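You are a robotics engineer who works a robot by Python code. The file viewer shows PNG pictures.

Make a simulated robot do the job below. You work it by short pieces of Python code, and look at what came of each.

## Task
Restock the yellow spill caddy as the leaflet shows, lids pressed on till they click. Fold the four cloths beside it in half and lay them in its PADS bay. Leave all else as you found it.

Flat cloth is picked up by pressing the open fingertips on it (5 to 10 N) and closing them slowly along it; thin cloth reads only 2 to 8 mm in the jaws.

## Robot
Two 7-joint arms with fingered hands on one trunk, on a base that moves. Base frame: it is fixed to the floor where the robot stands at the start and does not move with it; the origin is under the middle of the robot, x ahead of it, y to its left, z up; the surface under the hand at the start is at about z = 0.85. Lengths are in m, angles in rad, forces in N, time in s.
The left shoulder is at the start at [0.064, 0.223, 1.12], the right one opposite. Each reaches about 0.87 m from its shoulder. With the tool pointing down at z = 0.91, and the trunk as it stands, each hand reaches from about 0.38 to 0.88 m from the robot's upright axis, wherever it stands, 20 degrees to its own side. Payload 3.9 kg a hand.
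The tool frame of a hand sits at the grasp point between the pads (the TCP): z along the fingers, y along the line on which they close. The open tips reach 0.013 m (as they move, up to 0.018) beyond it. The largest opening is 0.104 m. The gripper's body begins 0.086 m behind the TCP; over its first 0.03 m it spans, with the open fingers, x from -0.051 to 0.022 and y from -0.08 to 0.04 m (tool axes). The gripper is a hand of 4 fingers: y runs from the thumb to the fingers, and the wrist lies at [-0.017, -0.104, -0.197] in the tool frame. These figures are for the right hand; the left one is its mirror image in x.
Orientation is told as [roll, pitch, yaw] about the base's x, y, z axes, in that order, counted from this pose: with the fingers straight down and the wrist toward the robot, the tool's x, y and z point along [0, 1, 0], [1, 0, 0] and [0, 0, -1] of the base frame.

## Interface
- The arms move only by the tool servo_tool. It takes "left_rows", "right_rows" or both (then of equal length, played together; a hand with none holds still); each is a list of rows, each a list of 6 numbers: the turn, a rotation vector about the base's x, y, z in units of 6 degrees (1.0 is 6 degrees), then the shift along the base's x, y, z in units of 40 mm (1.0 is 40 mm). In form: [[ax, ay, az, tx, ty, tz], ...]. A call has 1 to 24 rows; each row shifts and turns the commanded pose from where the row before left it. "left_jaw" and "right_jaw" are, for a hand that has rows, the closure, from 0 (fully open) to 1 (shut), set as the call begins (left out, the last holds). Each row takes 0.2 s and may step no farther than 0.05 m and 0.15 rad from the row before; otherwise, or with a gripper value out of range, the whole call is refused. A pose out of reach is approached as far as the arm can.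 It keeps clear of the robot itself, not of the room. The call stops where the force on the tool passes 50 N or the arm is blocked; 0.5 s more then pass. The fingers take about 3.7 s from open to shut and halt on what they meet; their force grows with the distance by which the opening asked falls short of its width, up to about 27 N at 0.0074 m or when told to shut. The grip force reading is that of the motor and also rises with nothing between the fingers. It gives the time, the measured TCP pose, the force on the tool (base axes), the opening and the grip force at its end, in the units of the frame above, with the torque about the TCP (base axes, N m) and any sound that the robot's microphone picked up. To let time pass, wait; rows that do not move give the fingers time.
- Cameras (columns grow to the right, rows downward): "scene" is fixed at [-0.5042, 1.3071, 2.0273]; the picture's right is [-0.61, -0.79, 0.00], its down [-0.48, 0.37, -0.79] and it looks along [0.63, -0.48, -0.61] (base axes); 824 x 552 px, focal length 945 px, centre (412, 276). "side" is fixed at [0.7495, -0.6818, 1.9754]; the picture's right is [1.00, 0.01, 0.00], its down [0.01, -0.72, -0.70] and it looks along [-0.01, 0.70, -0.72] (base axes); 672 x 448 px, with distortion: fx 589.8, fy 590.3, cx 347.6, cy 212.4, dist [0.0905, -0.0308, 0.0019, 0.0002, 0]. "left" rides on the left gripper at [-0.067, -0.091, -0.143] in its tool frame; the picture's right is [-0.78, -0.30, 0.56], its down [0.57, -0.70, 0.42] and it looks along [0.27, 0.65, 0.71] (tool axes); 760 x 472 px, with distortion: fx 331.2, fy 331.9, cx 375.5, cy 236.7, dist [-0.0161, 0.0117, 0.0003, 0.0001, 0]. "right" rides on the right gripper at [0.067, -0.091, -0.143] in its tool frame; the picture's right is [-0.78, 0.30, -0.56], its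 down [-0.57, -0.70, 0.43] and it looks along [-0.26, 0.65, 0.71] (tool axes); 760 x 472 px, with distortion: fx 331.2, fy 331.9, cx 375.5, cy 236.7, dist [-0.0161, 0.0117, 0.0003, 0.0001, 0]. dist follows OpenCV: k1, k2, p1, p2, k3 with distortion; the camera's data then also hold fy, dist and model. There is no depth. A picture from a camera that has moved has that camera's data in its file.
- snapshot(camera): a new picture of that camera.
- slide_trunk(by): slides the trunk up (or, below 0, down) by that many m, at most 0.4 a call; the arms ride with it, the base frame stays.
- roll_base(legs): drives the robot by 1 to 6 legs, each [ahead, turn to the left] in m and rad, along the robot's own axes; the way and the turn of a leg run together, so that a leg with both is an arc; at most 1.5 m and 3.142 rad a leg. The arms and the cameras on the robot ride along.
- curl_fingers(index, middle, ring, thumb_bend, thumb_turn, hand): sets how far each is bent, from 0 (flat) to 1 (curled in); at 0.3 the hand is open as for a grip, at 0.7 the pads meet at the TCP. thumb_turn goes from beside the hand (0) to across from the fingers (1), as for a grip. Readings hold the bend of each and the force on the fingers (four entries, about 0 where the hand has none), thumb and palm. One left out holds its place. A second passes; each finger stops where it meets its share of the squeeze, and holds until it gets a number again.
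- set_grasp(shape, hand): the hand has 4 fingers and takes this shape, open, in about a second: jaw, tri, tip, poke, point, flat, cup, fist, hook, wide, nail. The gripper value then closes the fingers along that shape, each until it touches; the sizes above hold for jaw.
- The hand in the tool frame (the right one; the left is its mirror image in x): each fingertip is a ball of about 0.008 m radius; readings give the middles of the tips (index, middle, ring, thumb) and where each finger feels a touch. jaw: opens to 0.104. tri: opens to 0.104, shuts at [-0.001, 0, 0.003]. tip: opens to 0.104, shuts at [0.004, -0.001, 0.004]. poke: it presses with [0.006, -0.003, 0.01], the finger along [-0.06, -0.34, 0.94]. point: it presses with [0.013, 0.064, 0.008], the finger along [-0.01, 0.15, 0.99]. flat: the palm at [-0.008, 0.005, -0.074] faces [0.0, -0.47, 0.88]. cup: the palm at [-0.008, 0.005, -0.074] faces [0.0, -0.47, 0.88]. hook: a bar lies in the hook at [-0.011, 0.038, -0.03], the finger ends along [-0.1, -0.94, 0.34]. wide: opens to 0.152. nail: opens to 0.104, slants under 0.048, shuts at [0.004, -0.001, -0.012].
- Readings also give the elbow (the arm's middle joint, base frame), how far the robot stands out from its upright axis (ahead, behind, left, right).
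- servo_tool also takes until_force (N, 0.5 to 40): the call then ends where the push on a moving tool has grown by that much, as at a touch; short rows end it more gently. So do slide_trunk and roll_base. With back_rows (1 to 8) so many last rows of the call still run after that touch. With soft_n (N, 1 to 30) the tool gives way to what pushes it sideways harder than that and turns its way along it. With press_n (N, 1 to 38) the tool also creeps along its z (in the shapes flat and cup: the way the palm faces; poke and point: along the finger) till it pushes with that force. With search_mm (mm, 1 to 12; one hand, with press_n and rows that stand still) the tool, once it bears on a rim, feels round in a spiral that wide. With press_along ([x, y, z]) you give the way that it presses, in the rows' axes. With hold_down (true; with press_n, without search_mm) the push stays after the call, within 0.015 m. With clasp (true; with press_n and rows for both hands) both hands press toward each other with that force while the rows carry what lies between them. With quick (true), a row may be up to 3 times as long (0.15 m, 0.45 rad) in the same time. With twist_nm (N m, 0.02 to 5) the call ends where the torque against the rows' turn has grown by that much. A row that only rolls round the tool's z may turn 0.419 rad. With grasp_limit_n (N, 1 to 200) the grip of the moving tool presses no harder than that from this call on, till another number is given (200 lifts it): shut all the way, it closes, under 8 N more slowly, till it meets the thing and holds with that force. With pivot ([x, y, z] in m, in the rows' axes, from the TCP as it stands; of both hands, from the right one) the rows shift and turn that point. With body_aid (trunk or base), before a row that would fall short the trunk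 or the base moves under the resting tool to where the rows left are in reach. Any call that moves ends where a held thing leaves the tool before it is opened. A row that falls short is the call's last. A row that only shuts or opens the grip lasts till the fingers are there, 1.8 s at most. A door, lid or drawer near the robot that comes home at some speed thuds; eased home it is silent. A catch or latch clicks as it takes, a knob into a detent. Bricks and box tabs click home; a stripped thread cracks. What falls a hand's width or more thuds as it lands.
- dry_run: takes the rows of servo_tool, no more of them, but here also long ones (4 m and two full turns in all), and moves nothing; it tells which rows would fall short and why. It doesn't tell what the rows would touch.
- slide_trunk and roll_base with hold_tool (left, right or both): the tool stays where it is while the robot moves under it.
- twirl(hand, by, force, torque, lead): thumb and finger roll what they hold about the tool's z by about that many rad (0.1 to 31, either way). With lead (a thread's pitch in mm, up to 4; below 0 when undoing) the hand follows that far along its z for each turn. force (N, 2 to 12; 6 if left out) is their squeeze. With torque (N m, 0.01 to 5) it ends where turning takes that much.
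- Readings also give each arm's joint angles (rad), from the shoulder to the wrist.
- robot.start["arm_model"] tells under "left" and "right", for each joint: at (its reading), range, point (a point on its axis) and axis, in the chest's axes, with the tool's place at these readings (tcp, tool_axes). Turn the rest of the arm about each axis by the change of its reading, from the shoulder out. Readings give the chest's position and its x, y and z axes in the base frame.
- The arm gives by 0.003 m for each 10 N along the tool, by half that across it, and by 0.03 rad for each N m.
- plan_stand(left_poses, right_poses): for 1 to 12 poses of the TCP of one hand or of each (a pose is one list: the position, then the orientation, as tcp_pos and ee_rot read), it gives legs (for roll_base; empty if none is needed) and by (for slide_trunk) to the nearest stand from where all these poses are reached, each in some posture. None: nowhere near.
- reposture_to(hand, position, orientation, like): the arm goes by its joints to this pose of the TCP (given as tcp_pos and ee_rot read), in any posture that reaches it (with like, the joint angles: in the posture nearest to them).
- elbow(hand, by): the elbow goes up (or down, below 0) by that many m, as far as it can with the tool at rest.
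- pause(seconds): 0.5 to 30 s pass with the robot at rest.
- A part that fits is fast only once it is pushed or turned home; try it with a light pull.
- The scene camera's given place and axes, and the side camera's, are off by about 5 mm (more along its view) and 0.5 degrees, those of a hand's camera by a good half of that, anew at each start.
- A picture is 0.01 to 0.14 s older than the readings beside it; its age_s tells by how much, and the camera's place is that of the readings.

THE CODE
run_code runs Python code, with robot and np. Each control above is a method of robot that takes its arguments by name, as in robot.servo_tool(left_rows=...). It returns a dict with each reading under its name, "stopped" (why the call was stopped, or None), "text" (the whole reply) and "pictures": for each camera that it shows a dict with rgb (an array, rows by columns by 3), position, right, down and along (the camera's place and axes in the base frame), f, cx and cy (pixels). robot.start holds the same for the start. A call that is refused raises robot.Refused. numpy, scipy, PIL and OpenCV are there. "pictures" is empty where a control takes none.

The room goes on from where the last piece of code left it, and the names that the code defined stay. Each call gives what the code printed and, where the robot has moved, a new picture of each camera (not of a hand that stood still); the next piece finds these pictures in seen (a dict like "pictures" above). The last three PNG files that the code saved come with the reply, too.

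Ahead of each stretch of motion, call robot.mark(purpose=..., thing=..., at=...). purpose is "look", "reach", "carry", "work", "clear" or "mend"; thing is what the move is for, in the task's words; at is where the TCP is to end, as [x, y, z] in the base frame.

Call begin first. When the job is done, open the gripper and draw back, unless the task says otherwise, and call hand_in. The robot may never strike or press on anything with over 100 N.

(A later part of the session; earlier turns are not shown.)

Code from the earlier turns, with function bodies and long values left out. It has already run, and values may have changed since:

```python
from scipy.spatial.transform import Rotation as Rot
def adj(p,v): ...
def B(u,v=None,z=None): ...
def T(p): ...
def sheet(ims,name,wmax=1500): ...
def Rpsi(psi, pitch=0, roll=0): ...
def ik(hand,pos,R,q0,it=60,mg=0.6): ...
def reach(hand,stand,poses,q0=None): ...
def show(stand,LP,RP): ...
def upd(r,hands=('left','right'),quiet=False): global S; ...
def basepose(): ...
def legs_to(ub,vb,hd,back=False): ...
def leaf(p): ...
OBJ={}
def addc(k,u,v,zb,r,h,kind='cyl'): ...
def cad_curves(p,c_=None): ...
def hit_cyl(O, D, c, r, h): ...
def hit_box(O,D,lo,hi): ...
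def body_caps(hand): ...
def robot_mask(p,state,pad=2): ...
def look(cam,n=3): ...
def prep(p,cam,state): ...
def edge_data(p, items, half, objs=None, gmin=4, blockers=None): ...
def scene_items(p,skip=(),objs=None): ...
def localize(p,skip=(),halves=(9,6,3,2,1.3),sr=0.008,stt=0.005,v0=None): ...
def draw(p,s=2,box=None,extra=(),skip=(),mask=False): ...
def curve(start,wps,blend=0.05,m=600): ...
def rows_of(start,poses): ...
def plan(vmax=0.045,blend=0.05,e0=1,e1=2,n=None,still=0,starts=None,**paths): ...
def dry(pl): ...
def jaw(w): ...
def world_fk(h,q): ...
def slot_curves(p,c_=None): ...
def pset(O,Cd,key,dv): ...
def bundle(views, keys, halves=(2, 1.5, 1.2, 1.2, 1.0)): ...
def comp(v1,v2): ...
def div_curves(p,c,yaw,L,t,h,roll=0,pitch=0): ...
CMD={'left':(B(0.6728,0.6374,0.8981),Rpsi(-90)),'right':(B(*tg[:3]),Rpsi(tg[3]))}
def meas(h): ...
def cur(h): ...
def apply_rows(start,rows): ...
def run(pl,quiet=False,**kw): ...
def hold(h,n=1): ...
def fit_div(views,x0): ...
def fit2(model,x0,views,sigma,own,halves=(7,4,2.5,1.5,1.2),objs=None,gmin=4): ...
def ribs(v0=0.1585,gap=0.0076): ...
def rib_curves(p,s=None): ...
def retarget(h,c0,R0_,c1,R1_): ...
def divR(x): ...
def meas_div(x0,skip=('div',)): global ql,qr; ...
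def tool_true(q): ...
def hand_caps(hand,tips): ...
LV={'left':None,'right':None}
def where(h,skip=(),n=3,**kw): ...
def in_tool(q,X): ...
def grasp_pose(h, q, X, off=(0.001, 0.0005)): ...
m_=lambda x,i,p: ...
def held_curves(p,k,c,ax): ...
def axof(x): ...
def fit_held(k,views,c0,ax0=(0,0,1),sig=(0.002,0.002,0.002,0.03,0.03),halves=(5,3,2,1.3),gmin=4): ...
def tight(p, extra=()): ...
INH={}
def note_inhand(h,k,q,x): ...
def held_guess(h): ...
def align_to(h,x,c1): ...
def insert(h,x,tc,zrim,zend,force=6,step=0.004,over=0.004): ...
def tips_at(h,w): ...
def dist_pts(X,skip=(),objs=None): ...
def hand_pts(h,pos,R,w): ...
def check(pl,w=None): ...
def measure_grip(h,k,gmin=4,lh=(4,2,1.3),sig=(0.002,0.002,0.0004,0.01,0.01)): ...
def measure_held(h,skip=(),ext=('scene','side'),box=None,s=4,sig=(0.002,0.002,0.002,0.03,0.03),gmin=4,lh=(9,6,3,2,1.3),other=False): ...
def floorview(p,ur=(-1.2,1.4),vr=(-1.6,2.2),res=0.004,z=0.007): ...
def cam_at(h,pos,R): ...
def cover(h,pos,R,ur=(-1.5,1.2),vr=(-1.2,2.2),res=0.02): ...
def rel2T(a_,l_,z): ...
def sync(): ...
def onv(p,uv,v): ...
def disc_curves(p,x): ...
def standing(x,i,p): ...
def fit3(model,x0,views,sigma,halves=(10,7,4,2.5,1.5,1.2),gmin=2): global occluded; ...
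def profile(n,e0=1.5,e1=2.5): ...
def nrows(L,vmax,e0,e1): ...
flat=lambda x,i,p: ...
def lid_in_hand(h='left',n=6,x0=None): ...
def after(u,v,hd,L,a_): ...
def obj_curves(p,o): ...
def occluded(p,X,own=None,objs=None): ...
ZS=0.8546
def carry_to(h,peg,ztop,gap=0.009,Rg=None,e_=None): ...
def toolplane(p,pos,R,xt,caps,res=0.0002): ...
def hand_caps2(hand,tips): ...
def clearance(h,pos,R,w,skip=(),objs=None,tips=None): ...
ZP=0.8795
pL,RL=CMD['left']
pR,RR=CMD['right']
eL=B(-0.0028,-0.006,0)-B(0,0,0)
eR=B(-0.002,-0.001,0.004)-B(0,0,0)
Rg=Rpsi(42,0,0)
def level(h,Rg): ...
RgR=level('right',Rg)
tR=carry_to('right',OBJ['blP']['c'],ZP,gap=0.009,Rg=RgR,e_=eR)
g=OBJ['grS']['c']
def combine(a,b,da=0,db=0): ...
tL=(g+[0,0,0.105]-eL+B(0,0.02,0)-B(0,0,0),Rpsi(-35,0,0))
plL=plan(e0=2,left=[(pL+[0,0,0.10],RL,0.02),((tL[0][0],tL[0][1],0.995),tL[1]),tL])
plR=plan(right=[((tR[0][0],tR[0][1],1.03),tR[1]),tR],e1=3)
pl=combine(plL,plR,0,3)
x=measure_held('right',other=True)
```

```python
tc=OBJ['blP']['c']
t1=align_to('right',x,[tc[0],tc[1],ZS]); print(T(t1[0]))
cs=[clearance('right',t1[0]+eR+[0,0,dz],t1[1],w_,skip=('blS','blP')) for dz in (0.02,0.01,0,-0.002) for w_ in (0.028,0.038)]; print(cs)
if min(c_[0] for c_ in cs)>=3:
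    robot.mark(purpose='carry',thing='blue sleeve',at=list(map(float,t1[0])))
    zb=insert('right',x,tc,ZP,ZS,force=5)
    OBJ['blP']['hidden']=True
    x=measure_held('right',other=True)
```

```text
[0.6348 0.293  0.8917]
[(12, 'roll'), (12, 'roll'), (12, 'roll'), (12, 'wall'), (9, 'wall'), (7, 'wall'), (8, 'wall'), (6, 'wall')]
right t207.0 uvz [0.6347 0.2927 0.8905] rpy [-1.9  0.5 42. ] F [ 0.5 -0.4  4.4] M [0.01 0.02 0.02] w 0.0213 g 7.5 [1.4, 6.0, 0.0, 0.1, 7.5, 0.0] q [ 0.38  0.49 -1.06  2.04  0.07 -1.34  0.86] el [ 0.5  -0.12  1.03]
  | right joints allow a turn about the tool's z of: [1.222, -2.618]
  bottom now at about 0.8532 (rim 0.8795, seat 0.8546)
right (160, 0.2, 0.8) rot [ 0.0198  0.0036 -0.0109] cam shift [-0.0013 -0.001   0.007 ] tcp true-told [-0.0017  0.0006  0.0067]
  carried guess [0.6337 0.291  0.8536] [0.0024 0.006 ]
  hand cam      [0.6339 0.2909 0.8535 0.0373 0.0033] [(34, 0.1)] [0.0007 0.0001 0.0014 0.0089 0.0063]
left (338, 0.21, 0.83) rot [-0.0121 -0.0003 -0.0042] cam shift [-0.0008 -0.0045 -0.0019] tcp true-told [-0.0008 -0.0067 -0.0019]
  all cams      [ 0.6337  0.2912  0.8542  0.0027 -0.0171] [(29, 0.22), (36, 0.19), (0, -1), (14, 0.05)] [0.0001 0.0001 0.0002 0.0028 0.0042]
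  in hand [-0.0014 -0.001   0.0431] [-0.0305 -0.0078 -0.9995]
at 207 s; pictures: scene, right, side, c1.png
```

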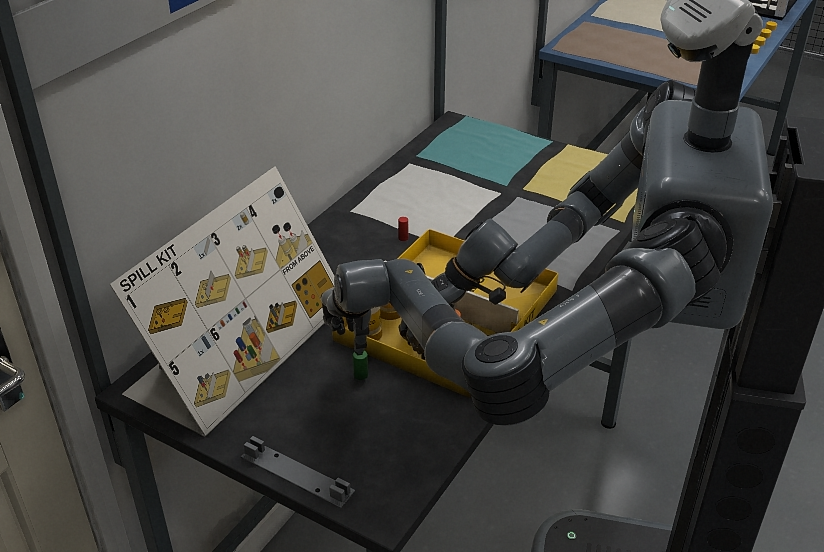

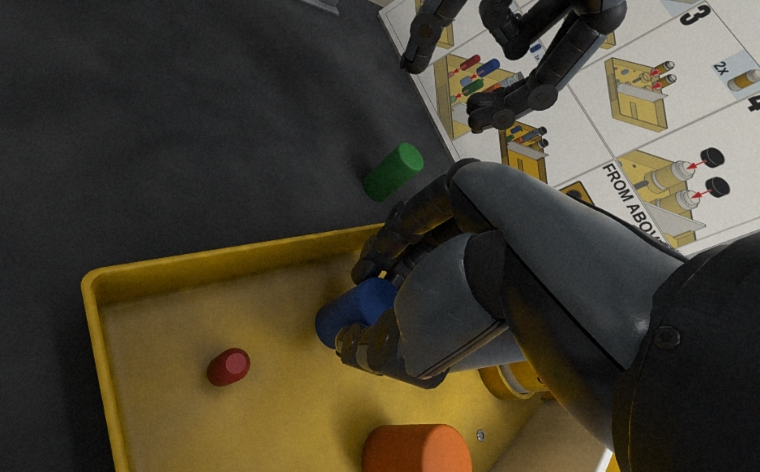

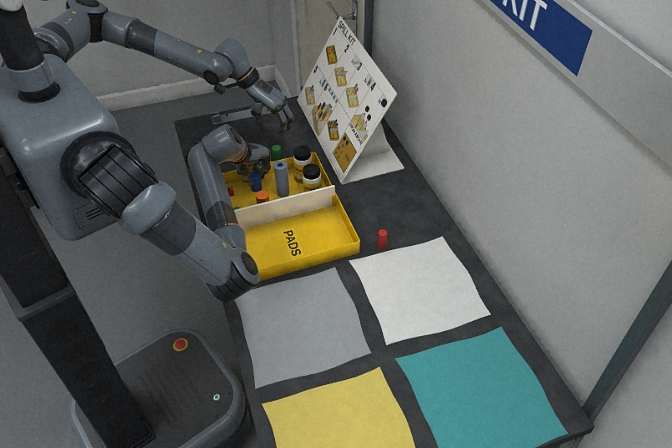

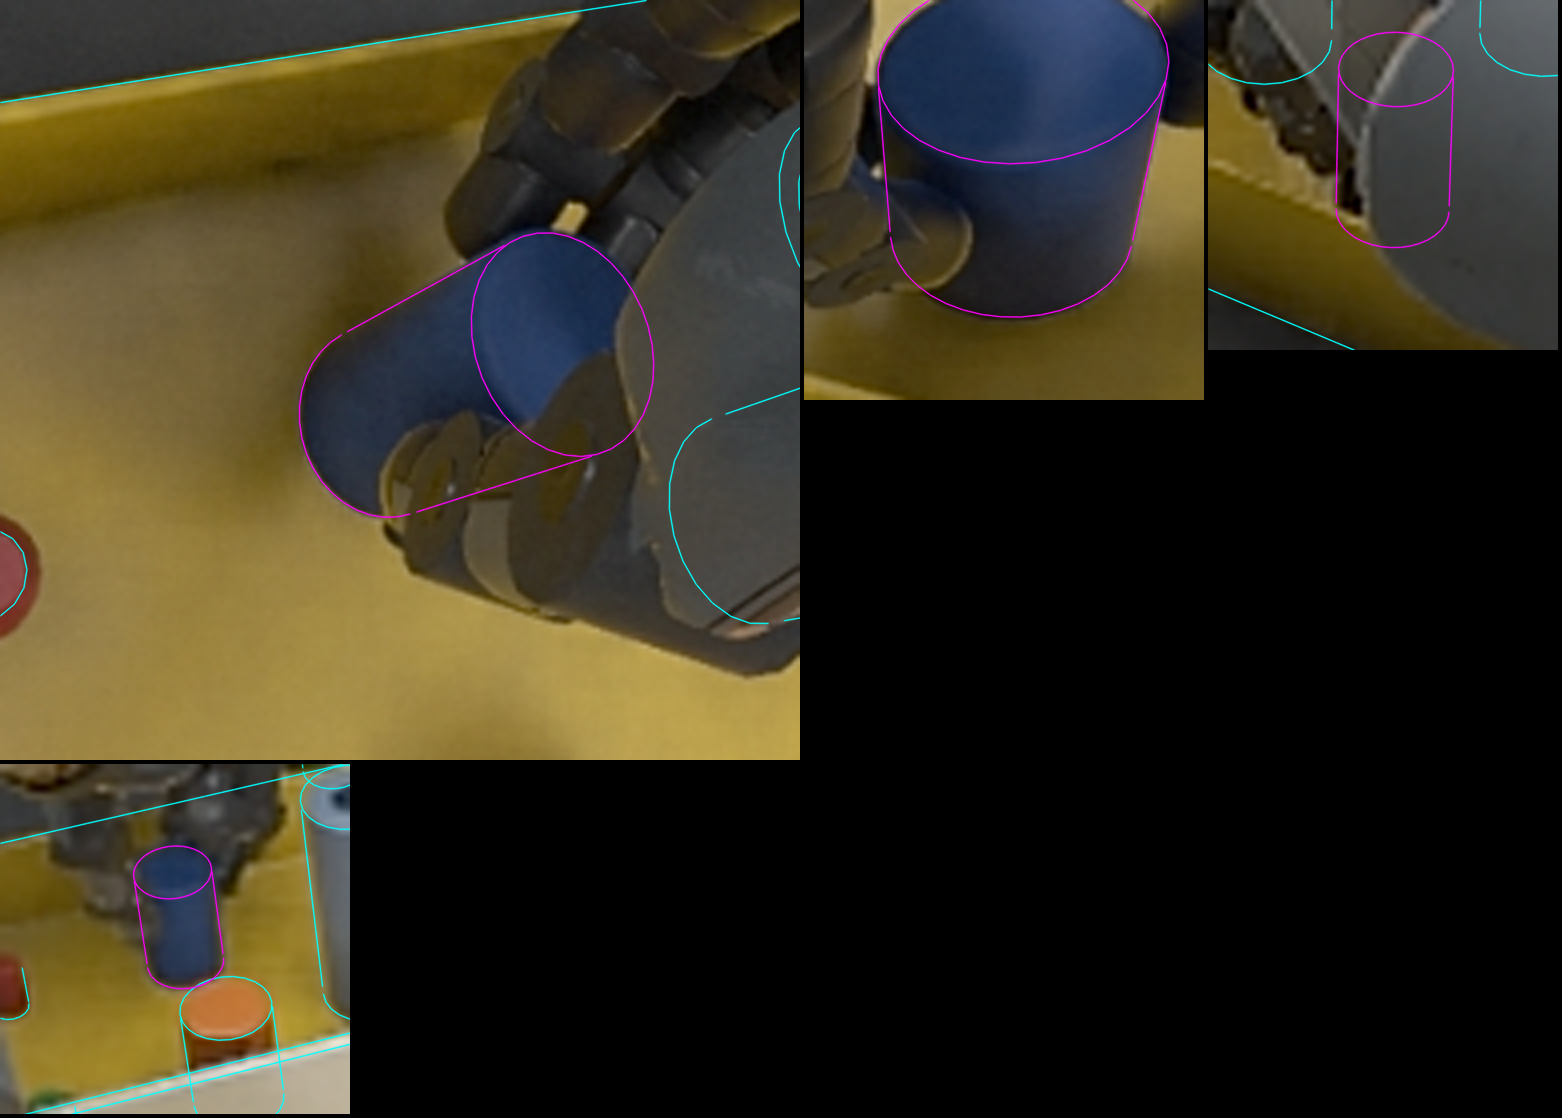

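```python
del INH['right']; OBJ['blS']['c']=B(0.6340,0.2909,ZS); OBJ['blS']['on']='blP'
qL=LV['left']; qR=LV['right']
xg,qq,sd,m=fit_held('grS',[qL,qR]+LASTE[1:],OBJ['grS']['c'],sig=(0.002,0.002,0.0003,0.003,0.003)); print(xg,qq,sd,T(OBJ['grS']['c']))
OBJ['grS']['c']=B(xg[0],xg[1],0.8505)
gL=grasp_pose('left',qL,OBJ['grS']['c']+[0,0,0.039],off=(0.0008,0)); print(T(gL[0]))
pR,RR=CMD['right']; eR=B(-0.002,-0.0,0.005)-B(0,0,0)
aR=(OBJ['rdS']['c']+[0,0,0.10]-eR,Rpsi(35,0,0))
plR=plan(e0=2,right=[(pR+[0,0,0.11],RR,0.025),((aR[0][0],aR[0][1],1.005),aR[1]),aR])
plL=plan(vmax=0.015,left=[(gL[0]+[0,0,0.035],gL[1],0.01),gL])
pl=combine(plL,plR,2,0); check(pl,{'right':0.038,'left':0.042}); dry(pl)
```

```text
[ 0.7199  0.388   0.8503  0.0119 -0.0088] [(90, 0.26), (89, 0.21), (77, 0.3), (43, 0.16)] [0.0001 0.0001 0.0001 0.0025 0.0025] [0.7202 0.3876 0.8505]
[0.7217 0.3936 0.8918]
   left 45 45 40 30 21 12:grS 6:grS 6:grS 6:grS 6:grS 6:grS 6:grS 6:grS 6:grS 6:grS
   right 1:blS 14:roll 37 37 32 34 39 44 66 84 99 96 78 51 38
   hh 82 82 61 66 77 104 139 177 216 255 295 334 365 363 361
DRY {'left_rows': 15, 'right_rows': 15} every row is in reach
left fingertips at the last pose, as now bent (base frame): [[0.561, 0.607, 0.887], [0.566, 0.627, 0.887], [0.535, 0.654, 0.945], [0.506, 0.631, 0.888]]
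right fingertips at the last pose, as now bent (base frame): [[0.834, 0.314, 0.942], [0.849, 0.303, 0.942], [0.854, 0.275, 1.01], [0.818, 0.277, 0.943]]
at 207 s; pictures: scene, side
```

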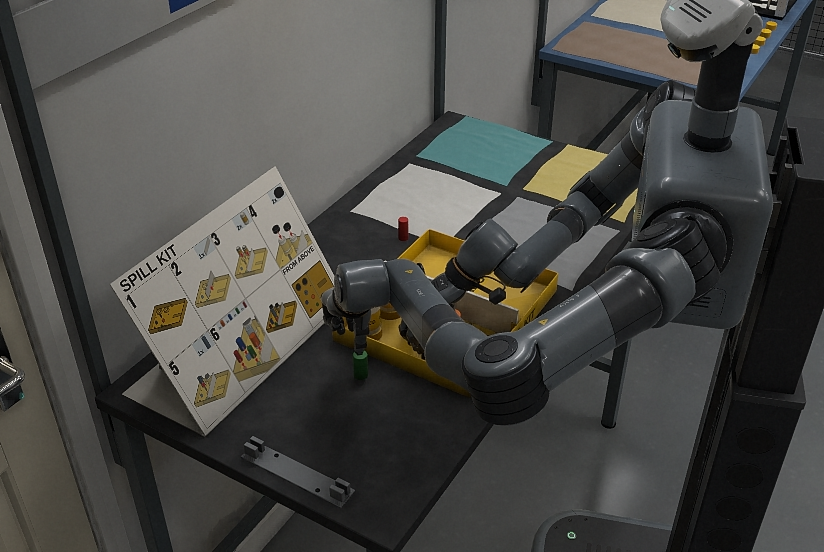

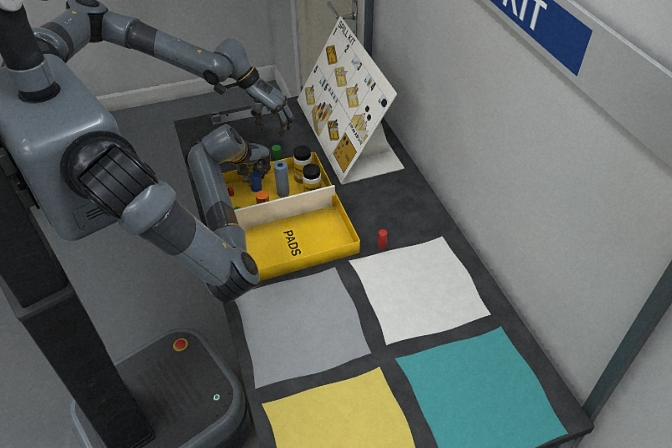

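```python
robot.mark(purpose='clear',thing='blue sleeve',at=list(map(float,pR+[0,0,0.11])))
r=run(hold('right',1),right_jaw=jaw(0.039))
robot.mark(purpose='reach',thing='green sleeve',at=list(map(float,gL[0])))
pl=combine(plL,plR,7,0)
r=run(pl)
qL=where('left',v0=LV['left']['v'],halves=(5,3,2,1.3),n=4); print('green in tool',in_tool(qL,OBJ['grS']['c']))
qR=where('right',v0=LV['right']['v'],halves=(9,6,3,2,1.3),n=4); print('red in tool',in_tool(qR,OBJ['rdS']['c']))
sheet([draw(qL,3,box=(280,200,520,420)),draw(qR,2,box=(100,100,500,470))],'c1.png',1600)
```

```text
right t209.2 uvz [0.6349 0.2929 0.8906] rpy [-1.9  0.7 42. ] F [ 0.1 -0.1 -0.3] M [ 0.03 -0.    0.01] w 0.0381 g 0.1 [0.0, 0.0, 0.1, 0.1, 0.0, 0.0] q [ 0.38  0.49 -1.05  2.04  0.07 -1.34  0.86] el [ 0.5  -0.12  1.03]
  | right joints allow a turn about the tool's z of: [1.222, -2.618]
left t212.7 uvz [0.7202 0.3938 0.8911] rpy [  0.2  -0.1 -35.1] F [ 0.2 -0.1  0.3] M [0.04 0.03 0.  ] w 0.0414 g 0.0 [0.1, 0.1, 0.0, 0.0, 0.1, 0.1] q [ 0.92  1.   -1.3   1.83  1.09 -0.63  0.18] el [0.34 0.61 1.19]
right t212.7 uvz [ 0.882  -0.0178  0.945 ] rpy [-0.1  0.  35.1] F [-0.1 -0.2 -0.6] M [ 0.04 -0.01  0.  ] w 0.0381 g 0.0 [0.0, 0.0, 0.1, 0.0, 0.0, 0.0] q [ 0.2   0.89 -0.19  1.82  0.88 -1.11  0.09] el [ 0.49 -0.24  1.09]
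  | left joints allow a turn about the tool's z of: [2.967, -2.793]
  | right joints allow a turn about the tool's z of: [3.316, -2.967]
left (375, 0.31, 0.75) rot [-0.0125 -0.0022 -0.0015] cam shift [-0.0015 -0.0051 -0.0016] tcp true-told [-0.0012 -0.007  -0.0013]
green in tool [ 0.0018 -0.0004  0.0393]
right (98, 0.31, 0.67) rot [ 0.0223  0.0037 -0.0051] cam shift [-0.0009 -0.0046  0.0046] tcp true-told [-0.0014 -0.002   0.0041]
red in tool [0.001  0.0004 0.0987]
at 213 s; pictures: scene, right, left, side, c1.png
```

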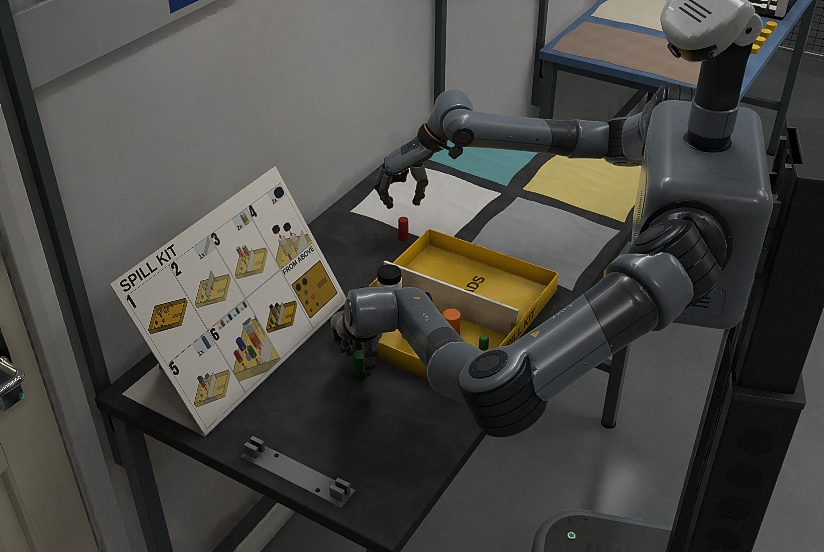

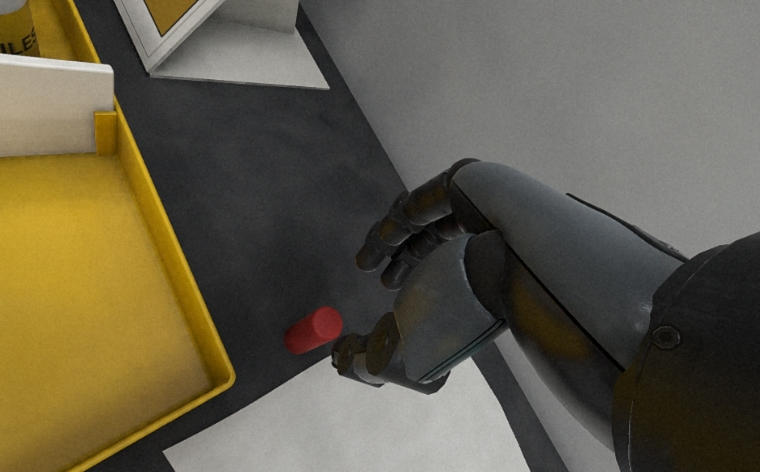

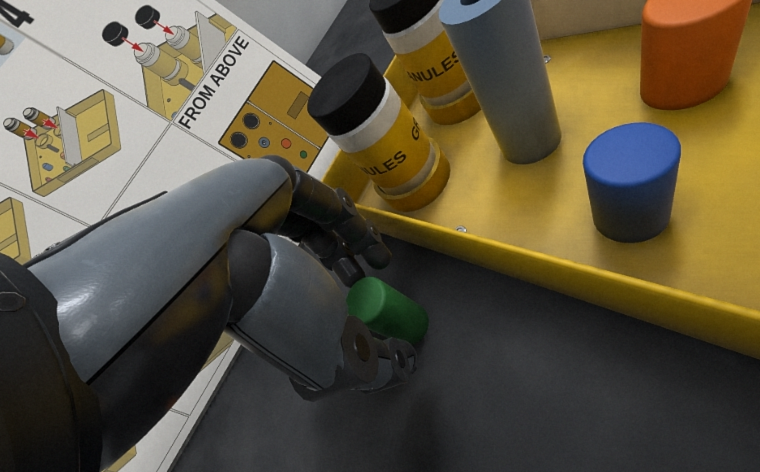

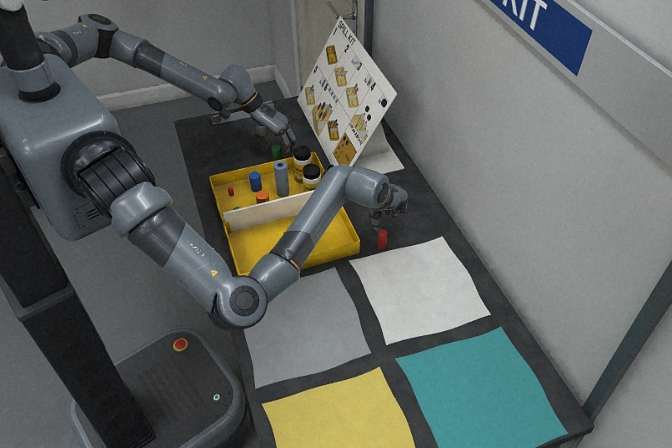

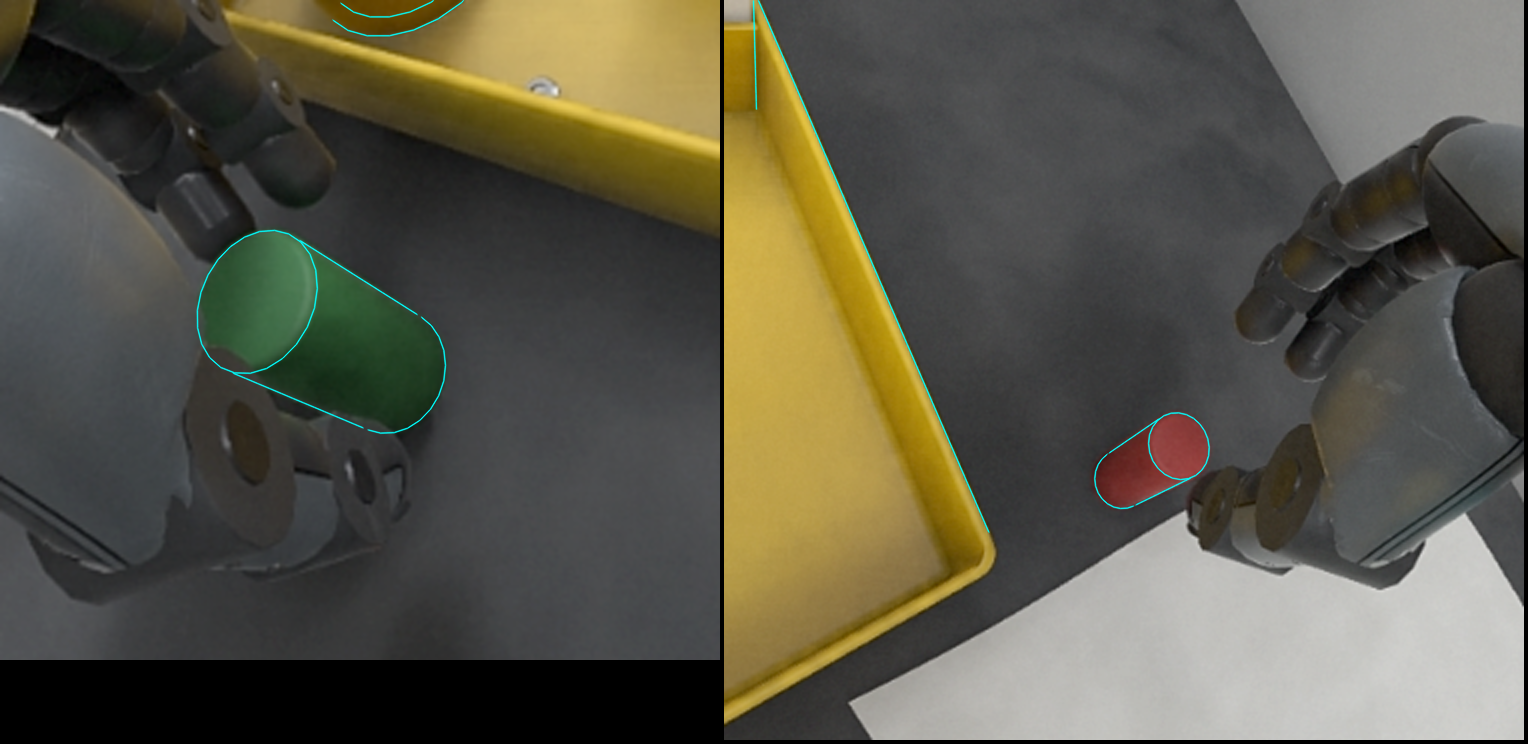

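```python
gR=grasp_pose('right',qR,OBJ['rdS']['c']+[0,0,0.041],off=(0.0018,0)); print(T(gR[0]))
plR=plan(vmax=0.015,right=[(gR[0]+[0,0,0.03],gR[1],0.01),gR],still=2)
pl=combine(hold('left',1),plR); check(pl,{'right':0.038,'left':0.042})
robot.mark(purpose='reach',thing='green sleeve and red sleeve',at=list(map(float,gR[0])))
r=run(pl,left_jaw=1.0,grasp_limit_n=7)
a=measure_grip('left','grS')
qR=where('right',v0=LV['right']['v'],halves=(5,3,2,1.3),n=4); print('red in tool',in_tool(qR,OBJ['rdS']['c']))
sheet([a,draw(qR,4,box=(270,220,440,400))],'c1.png',1600)
```

```text
[ 0.8806 -0.0121  0.8879]
   left 6:grS 6:grS 6:grS 6:grS 6:grS 6:grS 6:grS 6:grS
   right 32 20:rdS 9:rdS 4:rdS 4:rdS 4:rdS 4:rdS 4:rdS
   hh 358 353 349 346 345 344 344 344
left t214.8 uvz [0.7203 0.3939 0.8909] rpy [  0.2  -0.1 -35.1] F [ 0.  -0.4  0.4] M [0.09 0.01 0.02] w 0.0159 g 6.6 [3.9, 3.2, 0.0, 0.0, 6.8, 0.0] q [ 0.92  1.   -1.3   1.83  1.09 -0.63  0.18] el [0.34 0.61 1.19]
right t214.8 uvz [ 0.8807 -0.0123  0.8883] rpy [-0.2 -0.1 35.1] F [ 0.1 -0.  -0.4] M [ 0.02 -0.01  0.01] w 0.0381 g 0.0 [0.0, 0.0, 0.1, 0.0, 0.0, 0.1] q [ 0.18  0.83 -0.26  1.73  0.81 -1.    0.06] el [ 0.48 -0.23  1.08]
  | left joints allow a turn about the tool's z of: [2.967, -2.793]
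  | right joints allow a turn about the tool's z of: [3.142, -1.92]
left (339, 0.3, 0.74) rot [-0.0123 -0.0011 -0.0015] cam shift [-0.0012 -0.0053 -0.0015] tcp true-told [-0.001  -0.0072 -0.0014]
grS [ 0.7197  0.3902  0.8505 -0.0094 -0.035 ] [-0.0003  0.0022 -0.    ] [(29, 0.13)] [0.0002 0.0001 0.0004 0.0039 0.0066]
  in hand [ 0.0033 -0.0021  0.0389] [-0.0405  0.0225 -0.9989]
right (60, 0.18, 0.85) rot [ 0.0237 -0.0089 -0.0019] cam shift [-0.0038 -0.0052  0.0041] tcp true-told [-0.0025 -0.002   0.0051]
red in tool [-0.0036 -0.0008  0.0429]
at 215 s; pictures: scene, right, left, side, c1.png
```

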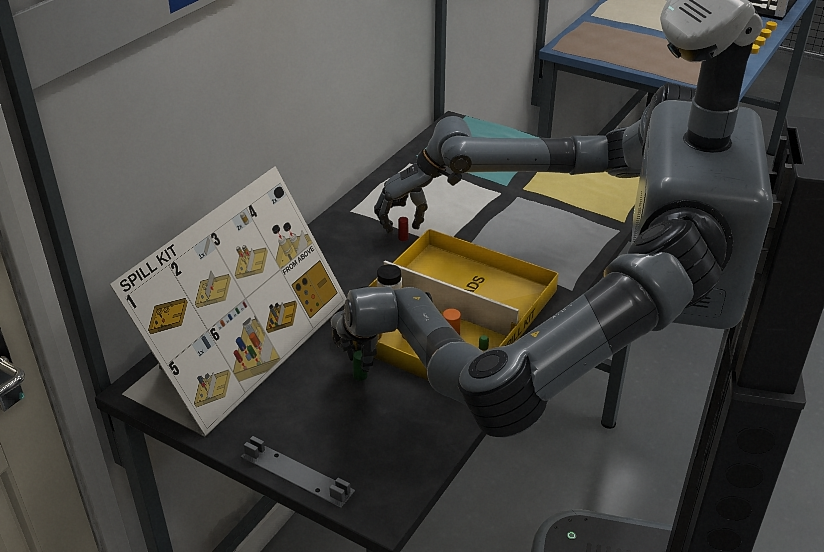

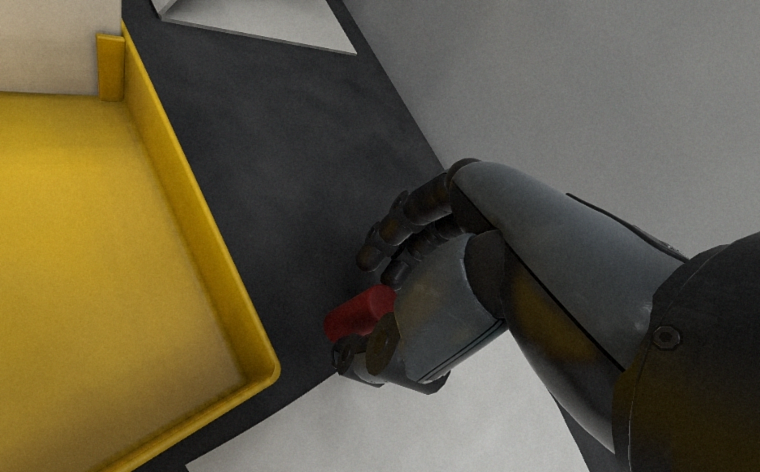

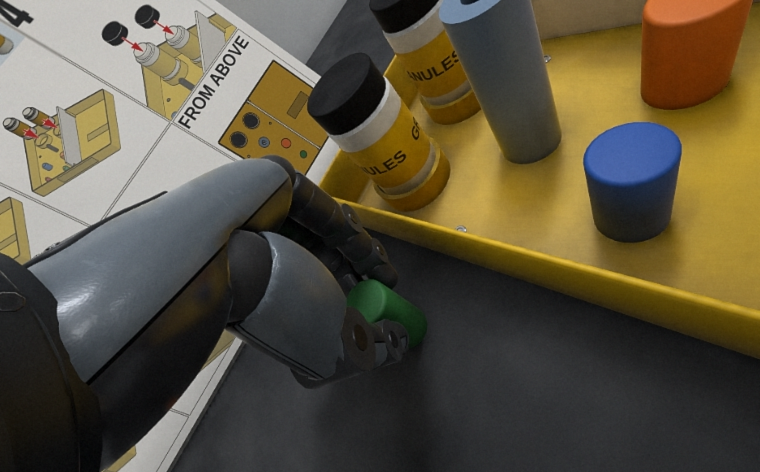

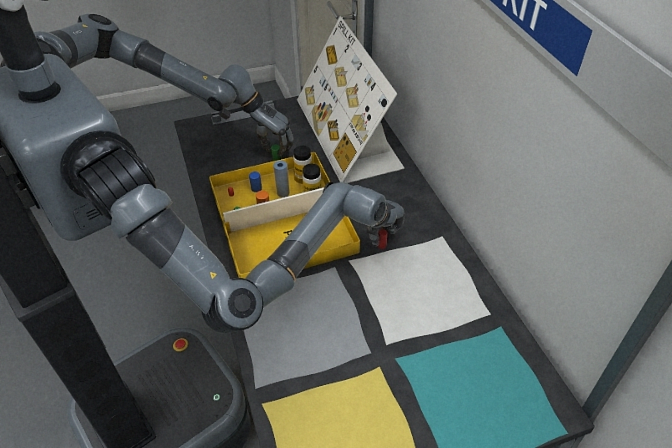

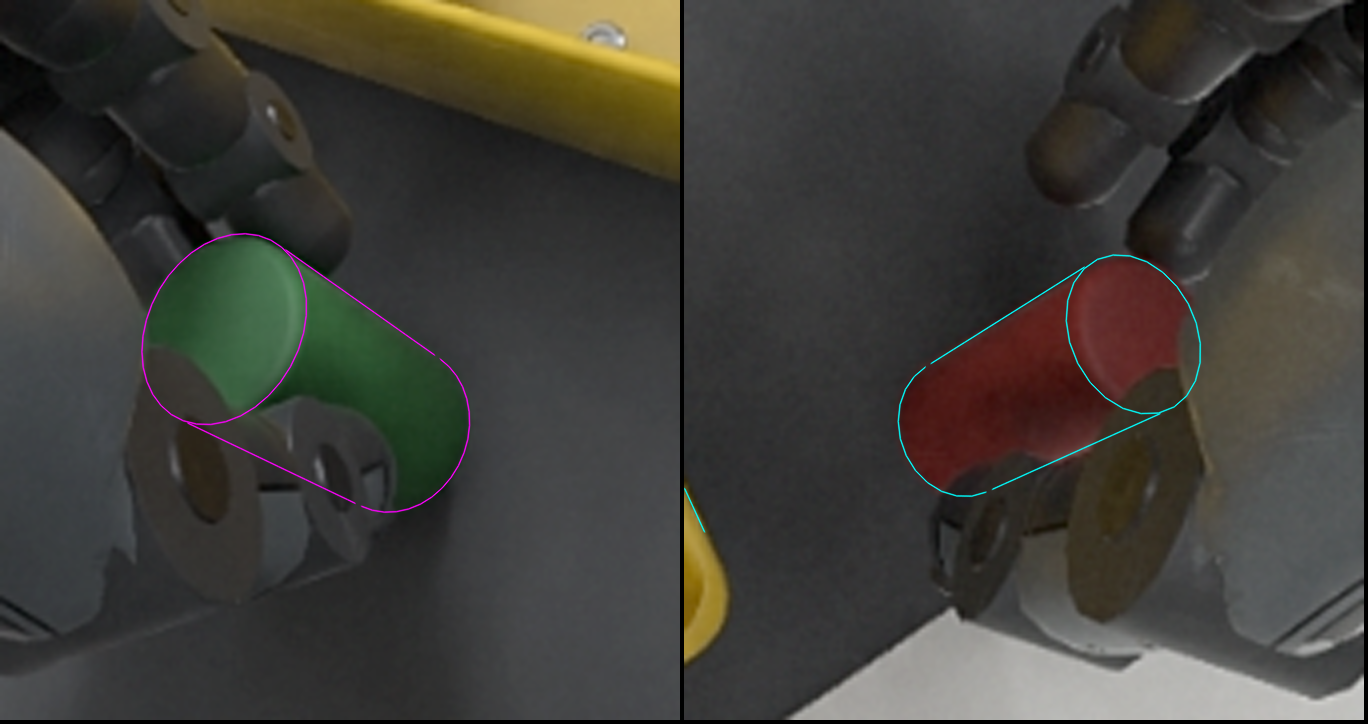

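```python
pL,RL=CMD['left']; eL=B(-0.0025,-0.0065,-0.0005)-B(0,0,0)
RgL=level('left',Rpsi(-30,0,0))
tL=carry_to('left',OBJ['grP']['c'],ZP,gap=0.009,Rg=RgL,e_=eL); print(T(tL[0]))
plL=plan(e0=2,e1=3,left=[(pL+[0,0,0.085],RL,0.03),((tL[0][0],tL[0][1],0.975),tL[1],0.03),tL])
gR2=grasp_pose('right',qR,OBJ['rdS']['c']+[0,0,0.0415],off=(0.0022,0)); print(T(gR2[0]-CMD['right'][0]))
plR={'right_rows':rows_of(CMD['right'],[gR2])}
pl=combine(plL,plR); check(pl,{'right':0.038})
print([clearance('left',tL[0]+eL+[0,0,-dz],tL[1],w_,skip=('grS','grP')) for dz in (0.02,0.035) for w_ in (0.026,0.036)])
dry(pl)
```

```text
[0.5668 0.2146 0.9281]
[ 0.0007 -0.0006 -0.0014]
   left 27 43 55 52 36 30 39 63 41 29 25
   right 4:rdS 4:rdS 4:rdS 4:rdS 4:rdS 4:rdS 4:rdS 4:rdS 4:rdS 4:rdS 4:rdS
   held 46 46 54 44 40 34 34 43 41 21 10:grP
   hh 343 341 331 305 280 259 243 231 228 232 234
[(13, 'div'), (12, 'div'), (9, 'orS'), (7, 'wall')]
DRY {'left_rows': 11, 'right_rows': 11} every row is in reach
left fingertips at the last pose, as now bent (base frame): [[0.466, 0.391, 0.923], [0.471, 0.409, 0.923], [0.45, 0.434, 0.988], [0.433, 0.404, 0.924]]
right fingertips at the last pose, as now bent (base frame): [[0.837, 0.326, 0.883], [0.853, 0.315, 0.883], [0.85, 0.276, 0.941], [0.813, 0.276, 0.884]]
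at 215 s; pictures: scene, side
```

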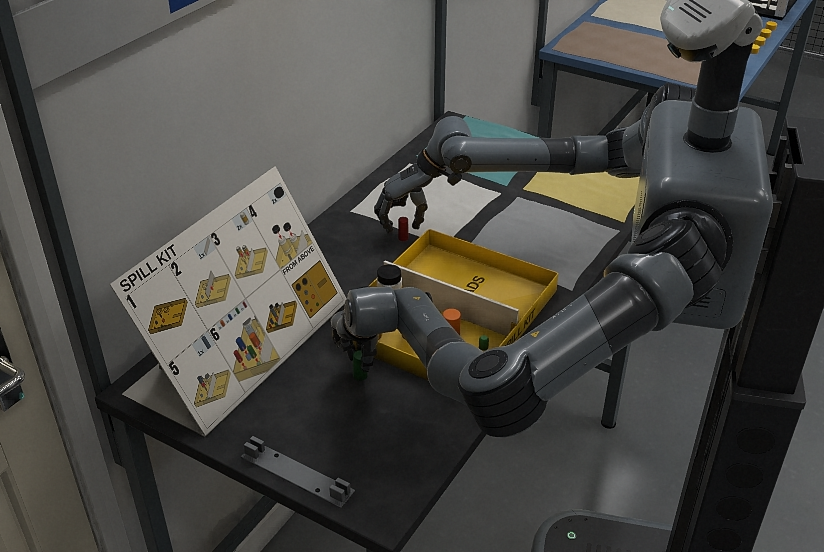

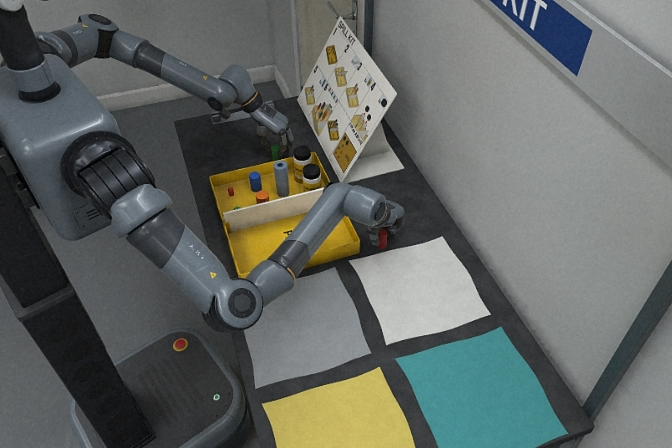

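```python
robot.mark(purpose='carry',thing='green sleeve',at=list(map(float,tL[0])))
r=run(pl,right_jaw=1.0,grasp_limit_n=7)
a=measure_grip('right','rdS'); sheet([a],'c2.png',900)
x=measure_held('left',other=False)
```

```text
left t217.5 uvz [0.5654 0.2145 0.9276] rpy [ -2.2  -1.1 -30.2] F [-0.4  0.  -0.2] M [-0.   -0.06  0.03] w 0.0159 g 7.0 [3.8, 3.4, 0.1, 0.1, 7.0, 0.1] q [ 0.72  0.9  -1.4   2.38  0.32 -1.03  0.94] el [0.32 0.6  1.13]
right t217.5 uvz [ 0.8814 -0.0129  0.8863] rpy [-0.2 -0.1 35.1] F [-0.  -0.1 -0.2] M [ 0.04 -0.01  0.01] w 0.0135 g 6.4 [1.6, 4.3, 0.0, 0.1, 6.3, 0.0] q [ 0.18  0.83 -0.26  1.72  0.81 -1.    0.06] el [ 0.48 -0.23  1.08]
  | left joints allow a turn about the tool's z of: [4.189, -1.222]
  | right joints allow a turn about the tool's z of: [3.142, -1.92]
right (32, 0.07, 0.91) rot [ 0.0007 -0.0059 -0.0108] cam shift [-0.0051 -0.0016  0.0089] tcp true-told [-0.0043 -0.0028  0.0096]
rdS [ 0.8807 -0.0176  0.8506 -0.0005  0.0244] [ 0.0006 -0.0009  0.0001] [(27, 0.16)] [0.0003 0.0001 0.0004 0.01   0.0074]
  in hand [-0.0034  0.0016  0.0453] [ 0.0146  0.0205 -0.9997]
left (156, 0.18, 0.88) rot [-0.0154  0.0077 -0.0048] cam shift [-0.0018 -0.0031  0.0025] tcp true-told [-0.0029 -0.0059  0.0015]
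  carried guess [0.562  0.2103 0.89  ] [0.0086 0.0119]
  hand cam      [0.5612 0.2101 0.8919 0.0096 0.0212] [(29, 0.05)] [0.0011 0.0001 0.0022 0.0105 0.0057]
  all cams      [0.5626 0.21   0.8892 0.0192 0.0214] [(29, 0.07), (0, -1), (38, 0.13)] [0.0002 0.0001 0.0003 0.0044 0.0056]
  in hand [ 0.0035 -0.0015  0.0397] [-0.027   0.0267 -0.9993]
at 217 s; pictures: scene, right, left, side, c2.png, c1.png
```

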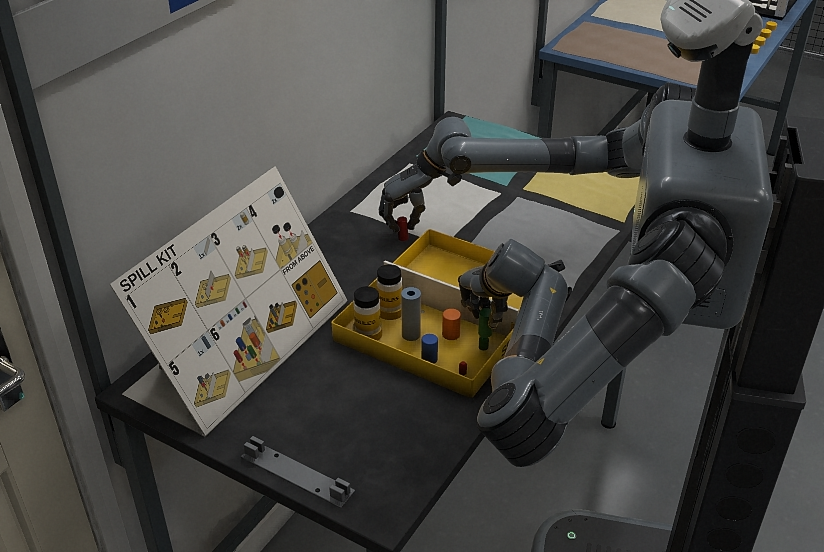

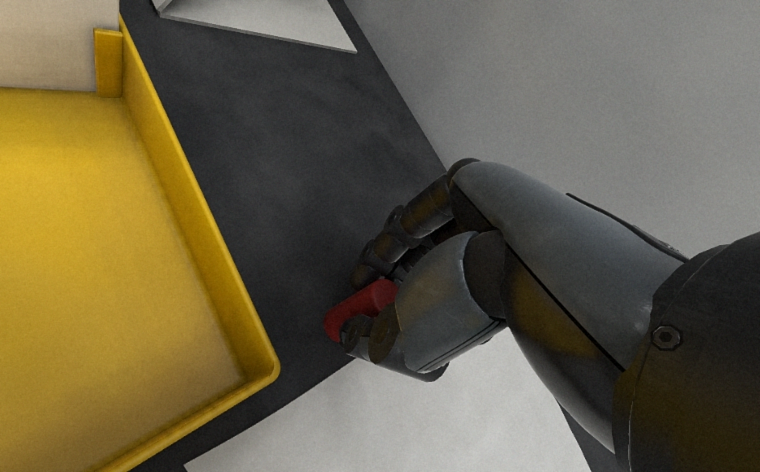

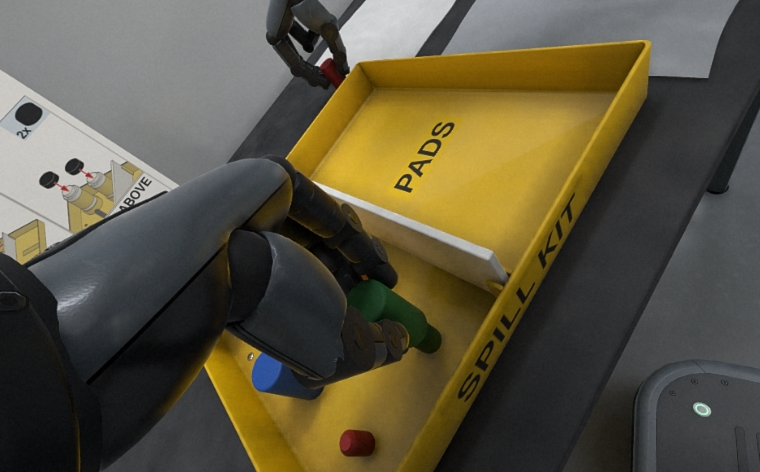

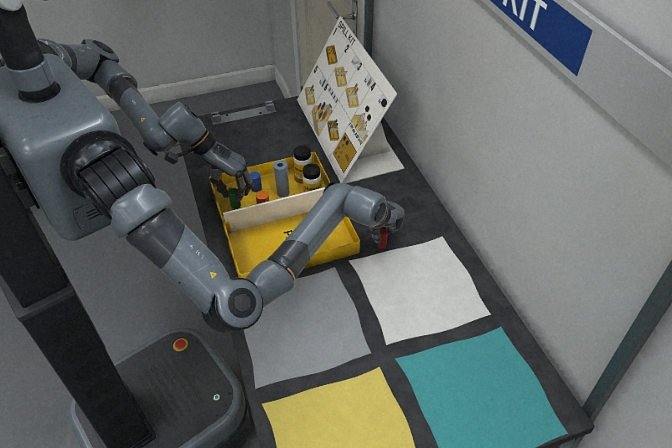

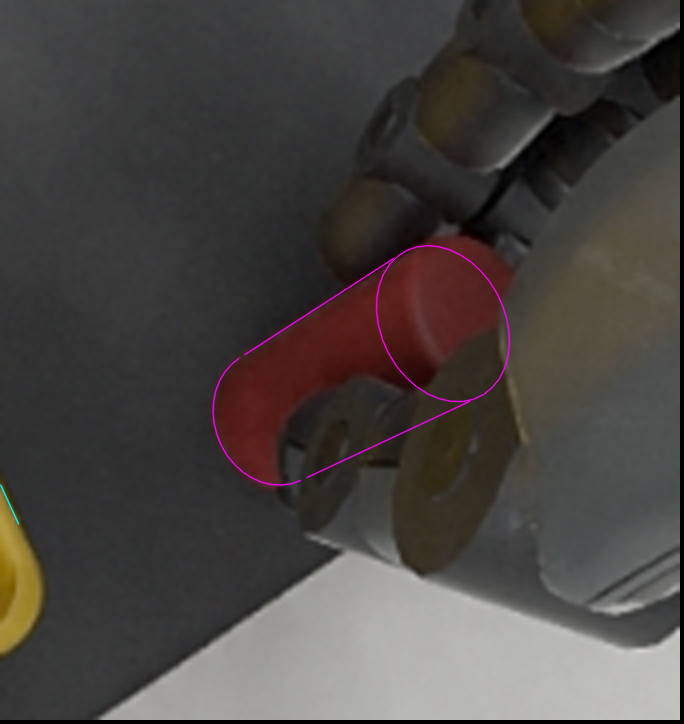

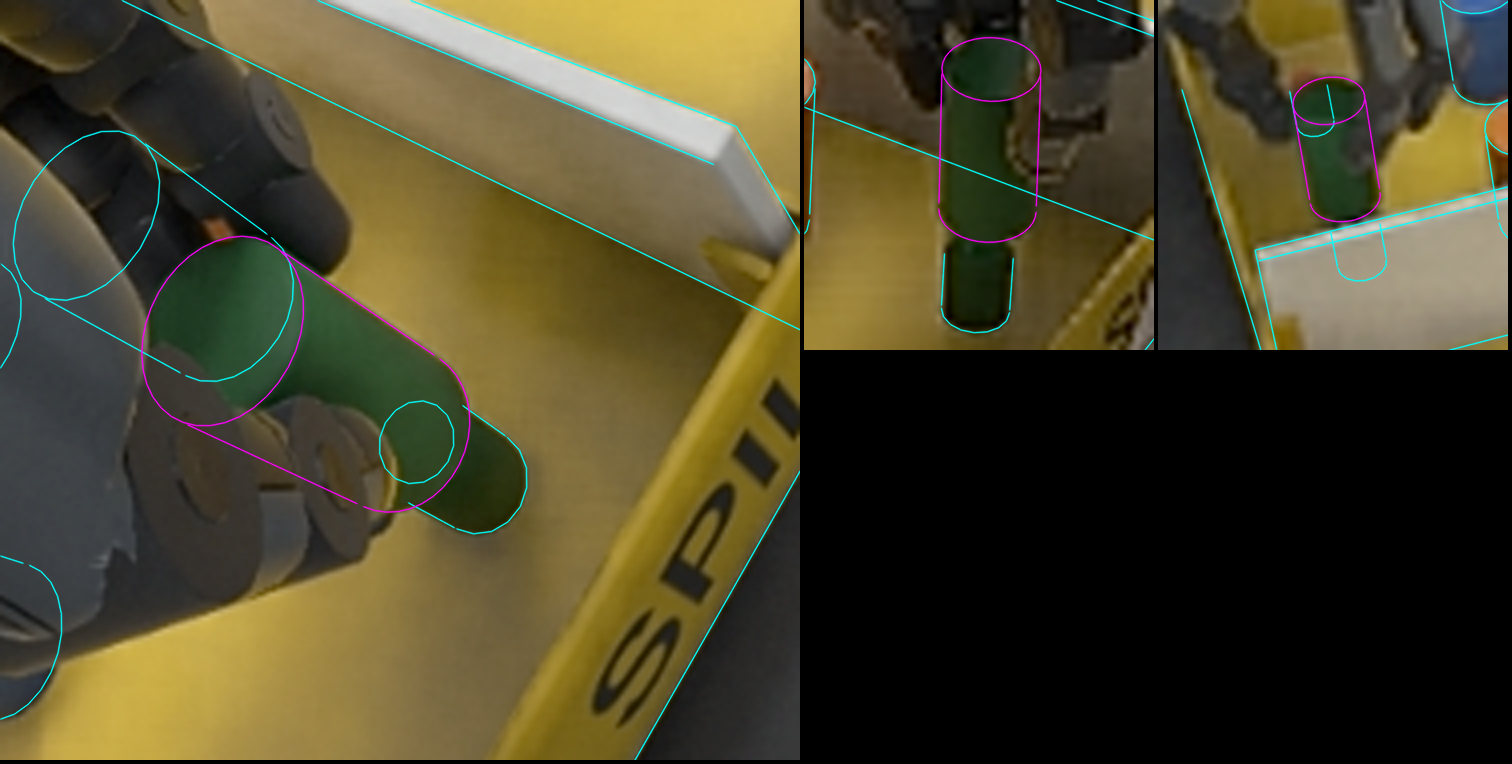

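```python
vR=np.r_[B(0.0223,0.002,-0.005)-B(0,0,0),B(-0.0015,-0.0046,0.0046)-B(0,0,0)]
q=adj(look('right',5),vR); q['v']=vR; LV['right']=q
xr,qq,sd,m=fit_held('rdS',[q,look('side',4),look('scene',4)],B(0.8801,-0.0167,0.8505),sig=(0.002,0.002,0.0004,0.03,0.03),halves=(7,5,3,2,1.3)); print(xr,qq,sd); note_inhand('right','rdS',q,xr)
sheet([draw(q,4,box=(270,220,440,400),extra=m(xr,0,q),skip=('rdS',))],'c2.png',900)
robot.mark(purpose='carry',thing='green sleeve',at=list(map(float,B(0.567,0.2146,0.893))))
zb=insert('left',x,OBJ['grP']['c'],ZP,ZS,force=5)
OBJ['grP']['hidden']=True
x=measure_held('left',other=False)
```

```text
[ 0.8799 -0.0162  0.8504  0.0497  0.0093] [(26, 0.16), (27, 0.22), (43, 0.08)] [0.0001 0.0001 0.0002 0.0139 0.0071]
  in hand [-0.0018 -0.0011  0.0402] [-0.0043  0.0592 -0.9982]
STOPPED: stopped in row 12 (left hand): the force on the tool changed by as much as was asked; the commanded pose now lies on the row's line, as far along as the tool got
left t220.7 uvz [0.5667 0.2138 0.8919] rpy [ -0.8  -1.7 -30.3] F [-0.4  0.1  1.8] M [ 0.01 -0.04  0.02] w 0.0156 g 7.0 [4.5, 3.1, 0.1, 0.0, 7.6, 0.0] q [ 0.65  0.86 -1.44  2.29  0.2  -0.98  0.93] el [0.31 0.59 1.12]
  | left joints allow a turn about the tool's z of: [4.189, -1.571]
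  | stopped in row 12 (left hand): the force on the tool changed by as much as was asked; the commanded pose now lies on the row's line, as far along as the tool got
  (left: aim taken from the reading; it differed by [-0.001  -0.0001  0.0023])
  bottom now at about 0.8535 (rim 0.8795, seat 0.8546)
left (116, 0.22, 0.89) rot [-0.0159  0.0075 -0.0047] cam shift [-0.0016 -0.0033  0.0024] tcp true-told [-0.0027 -0.0061  0.0014]
  carried guess [0.5649 0.2098 0.8534] [-0.0019  0.0063]
  hand cam      [0.5626 0.2102 0.8559 0.0059 0.0068] [(31, 0.1)] [0.0011 0.0001 0.0021 0.0117 0.0062]
  all cams      [0.5637 0.2102 0.8537 0.019  0.0027] [(31, 0.08), (20, 0.05), (15, 0.14)] [0.0001 0.0001 0.0002 0.0045 0.0053]
  in hand [ 0.0032 -0.0027  0.0394] [-0.0195  0.0465 -0.9987]
at 221 s; pictures: scene, left, side, c2.png, c1.png
```

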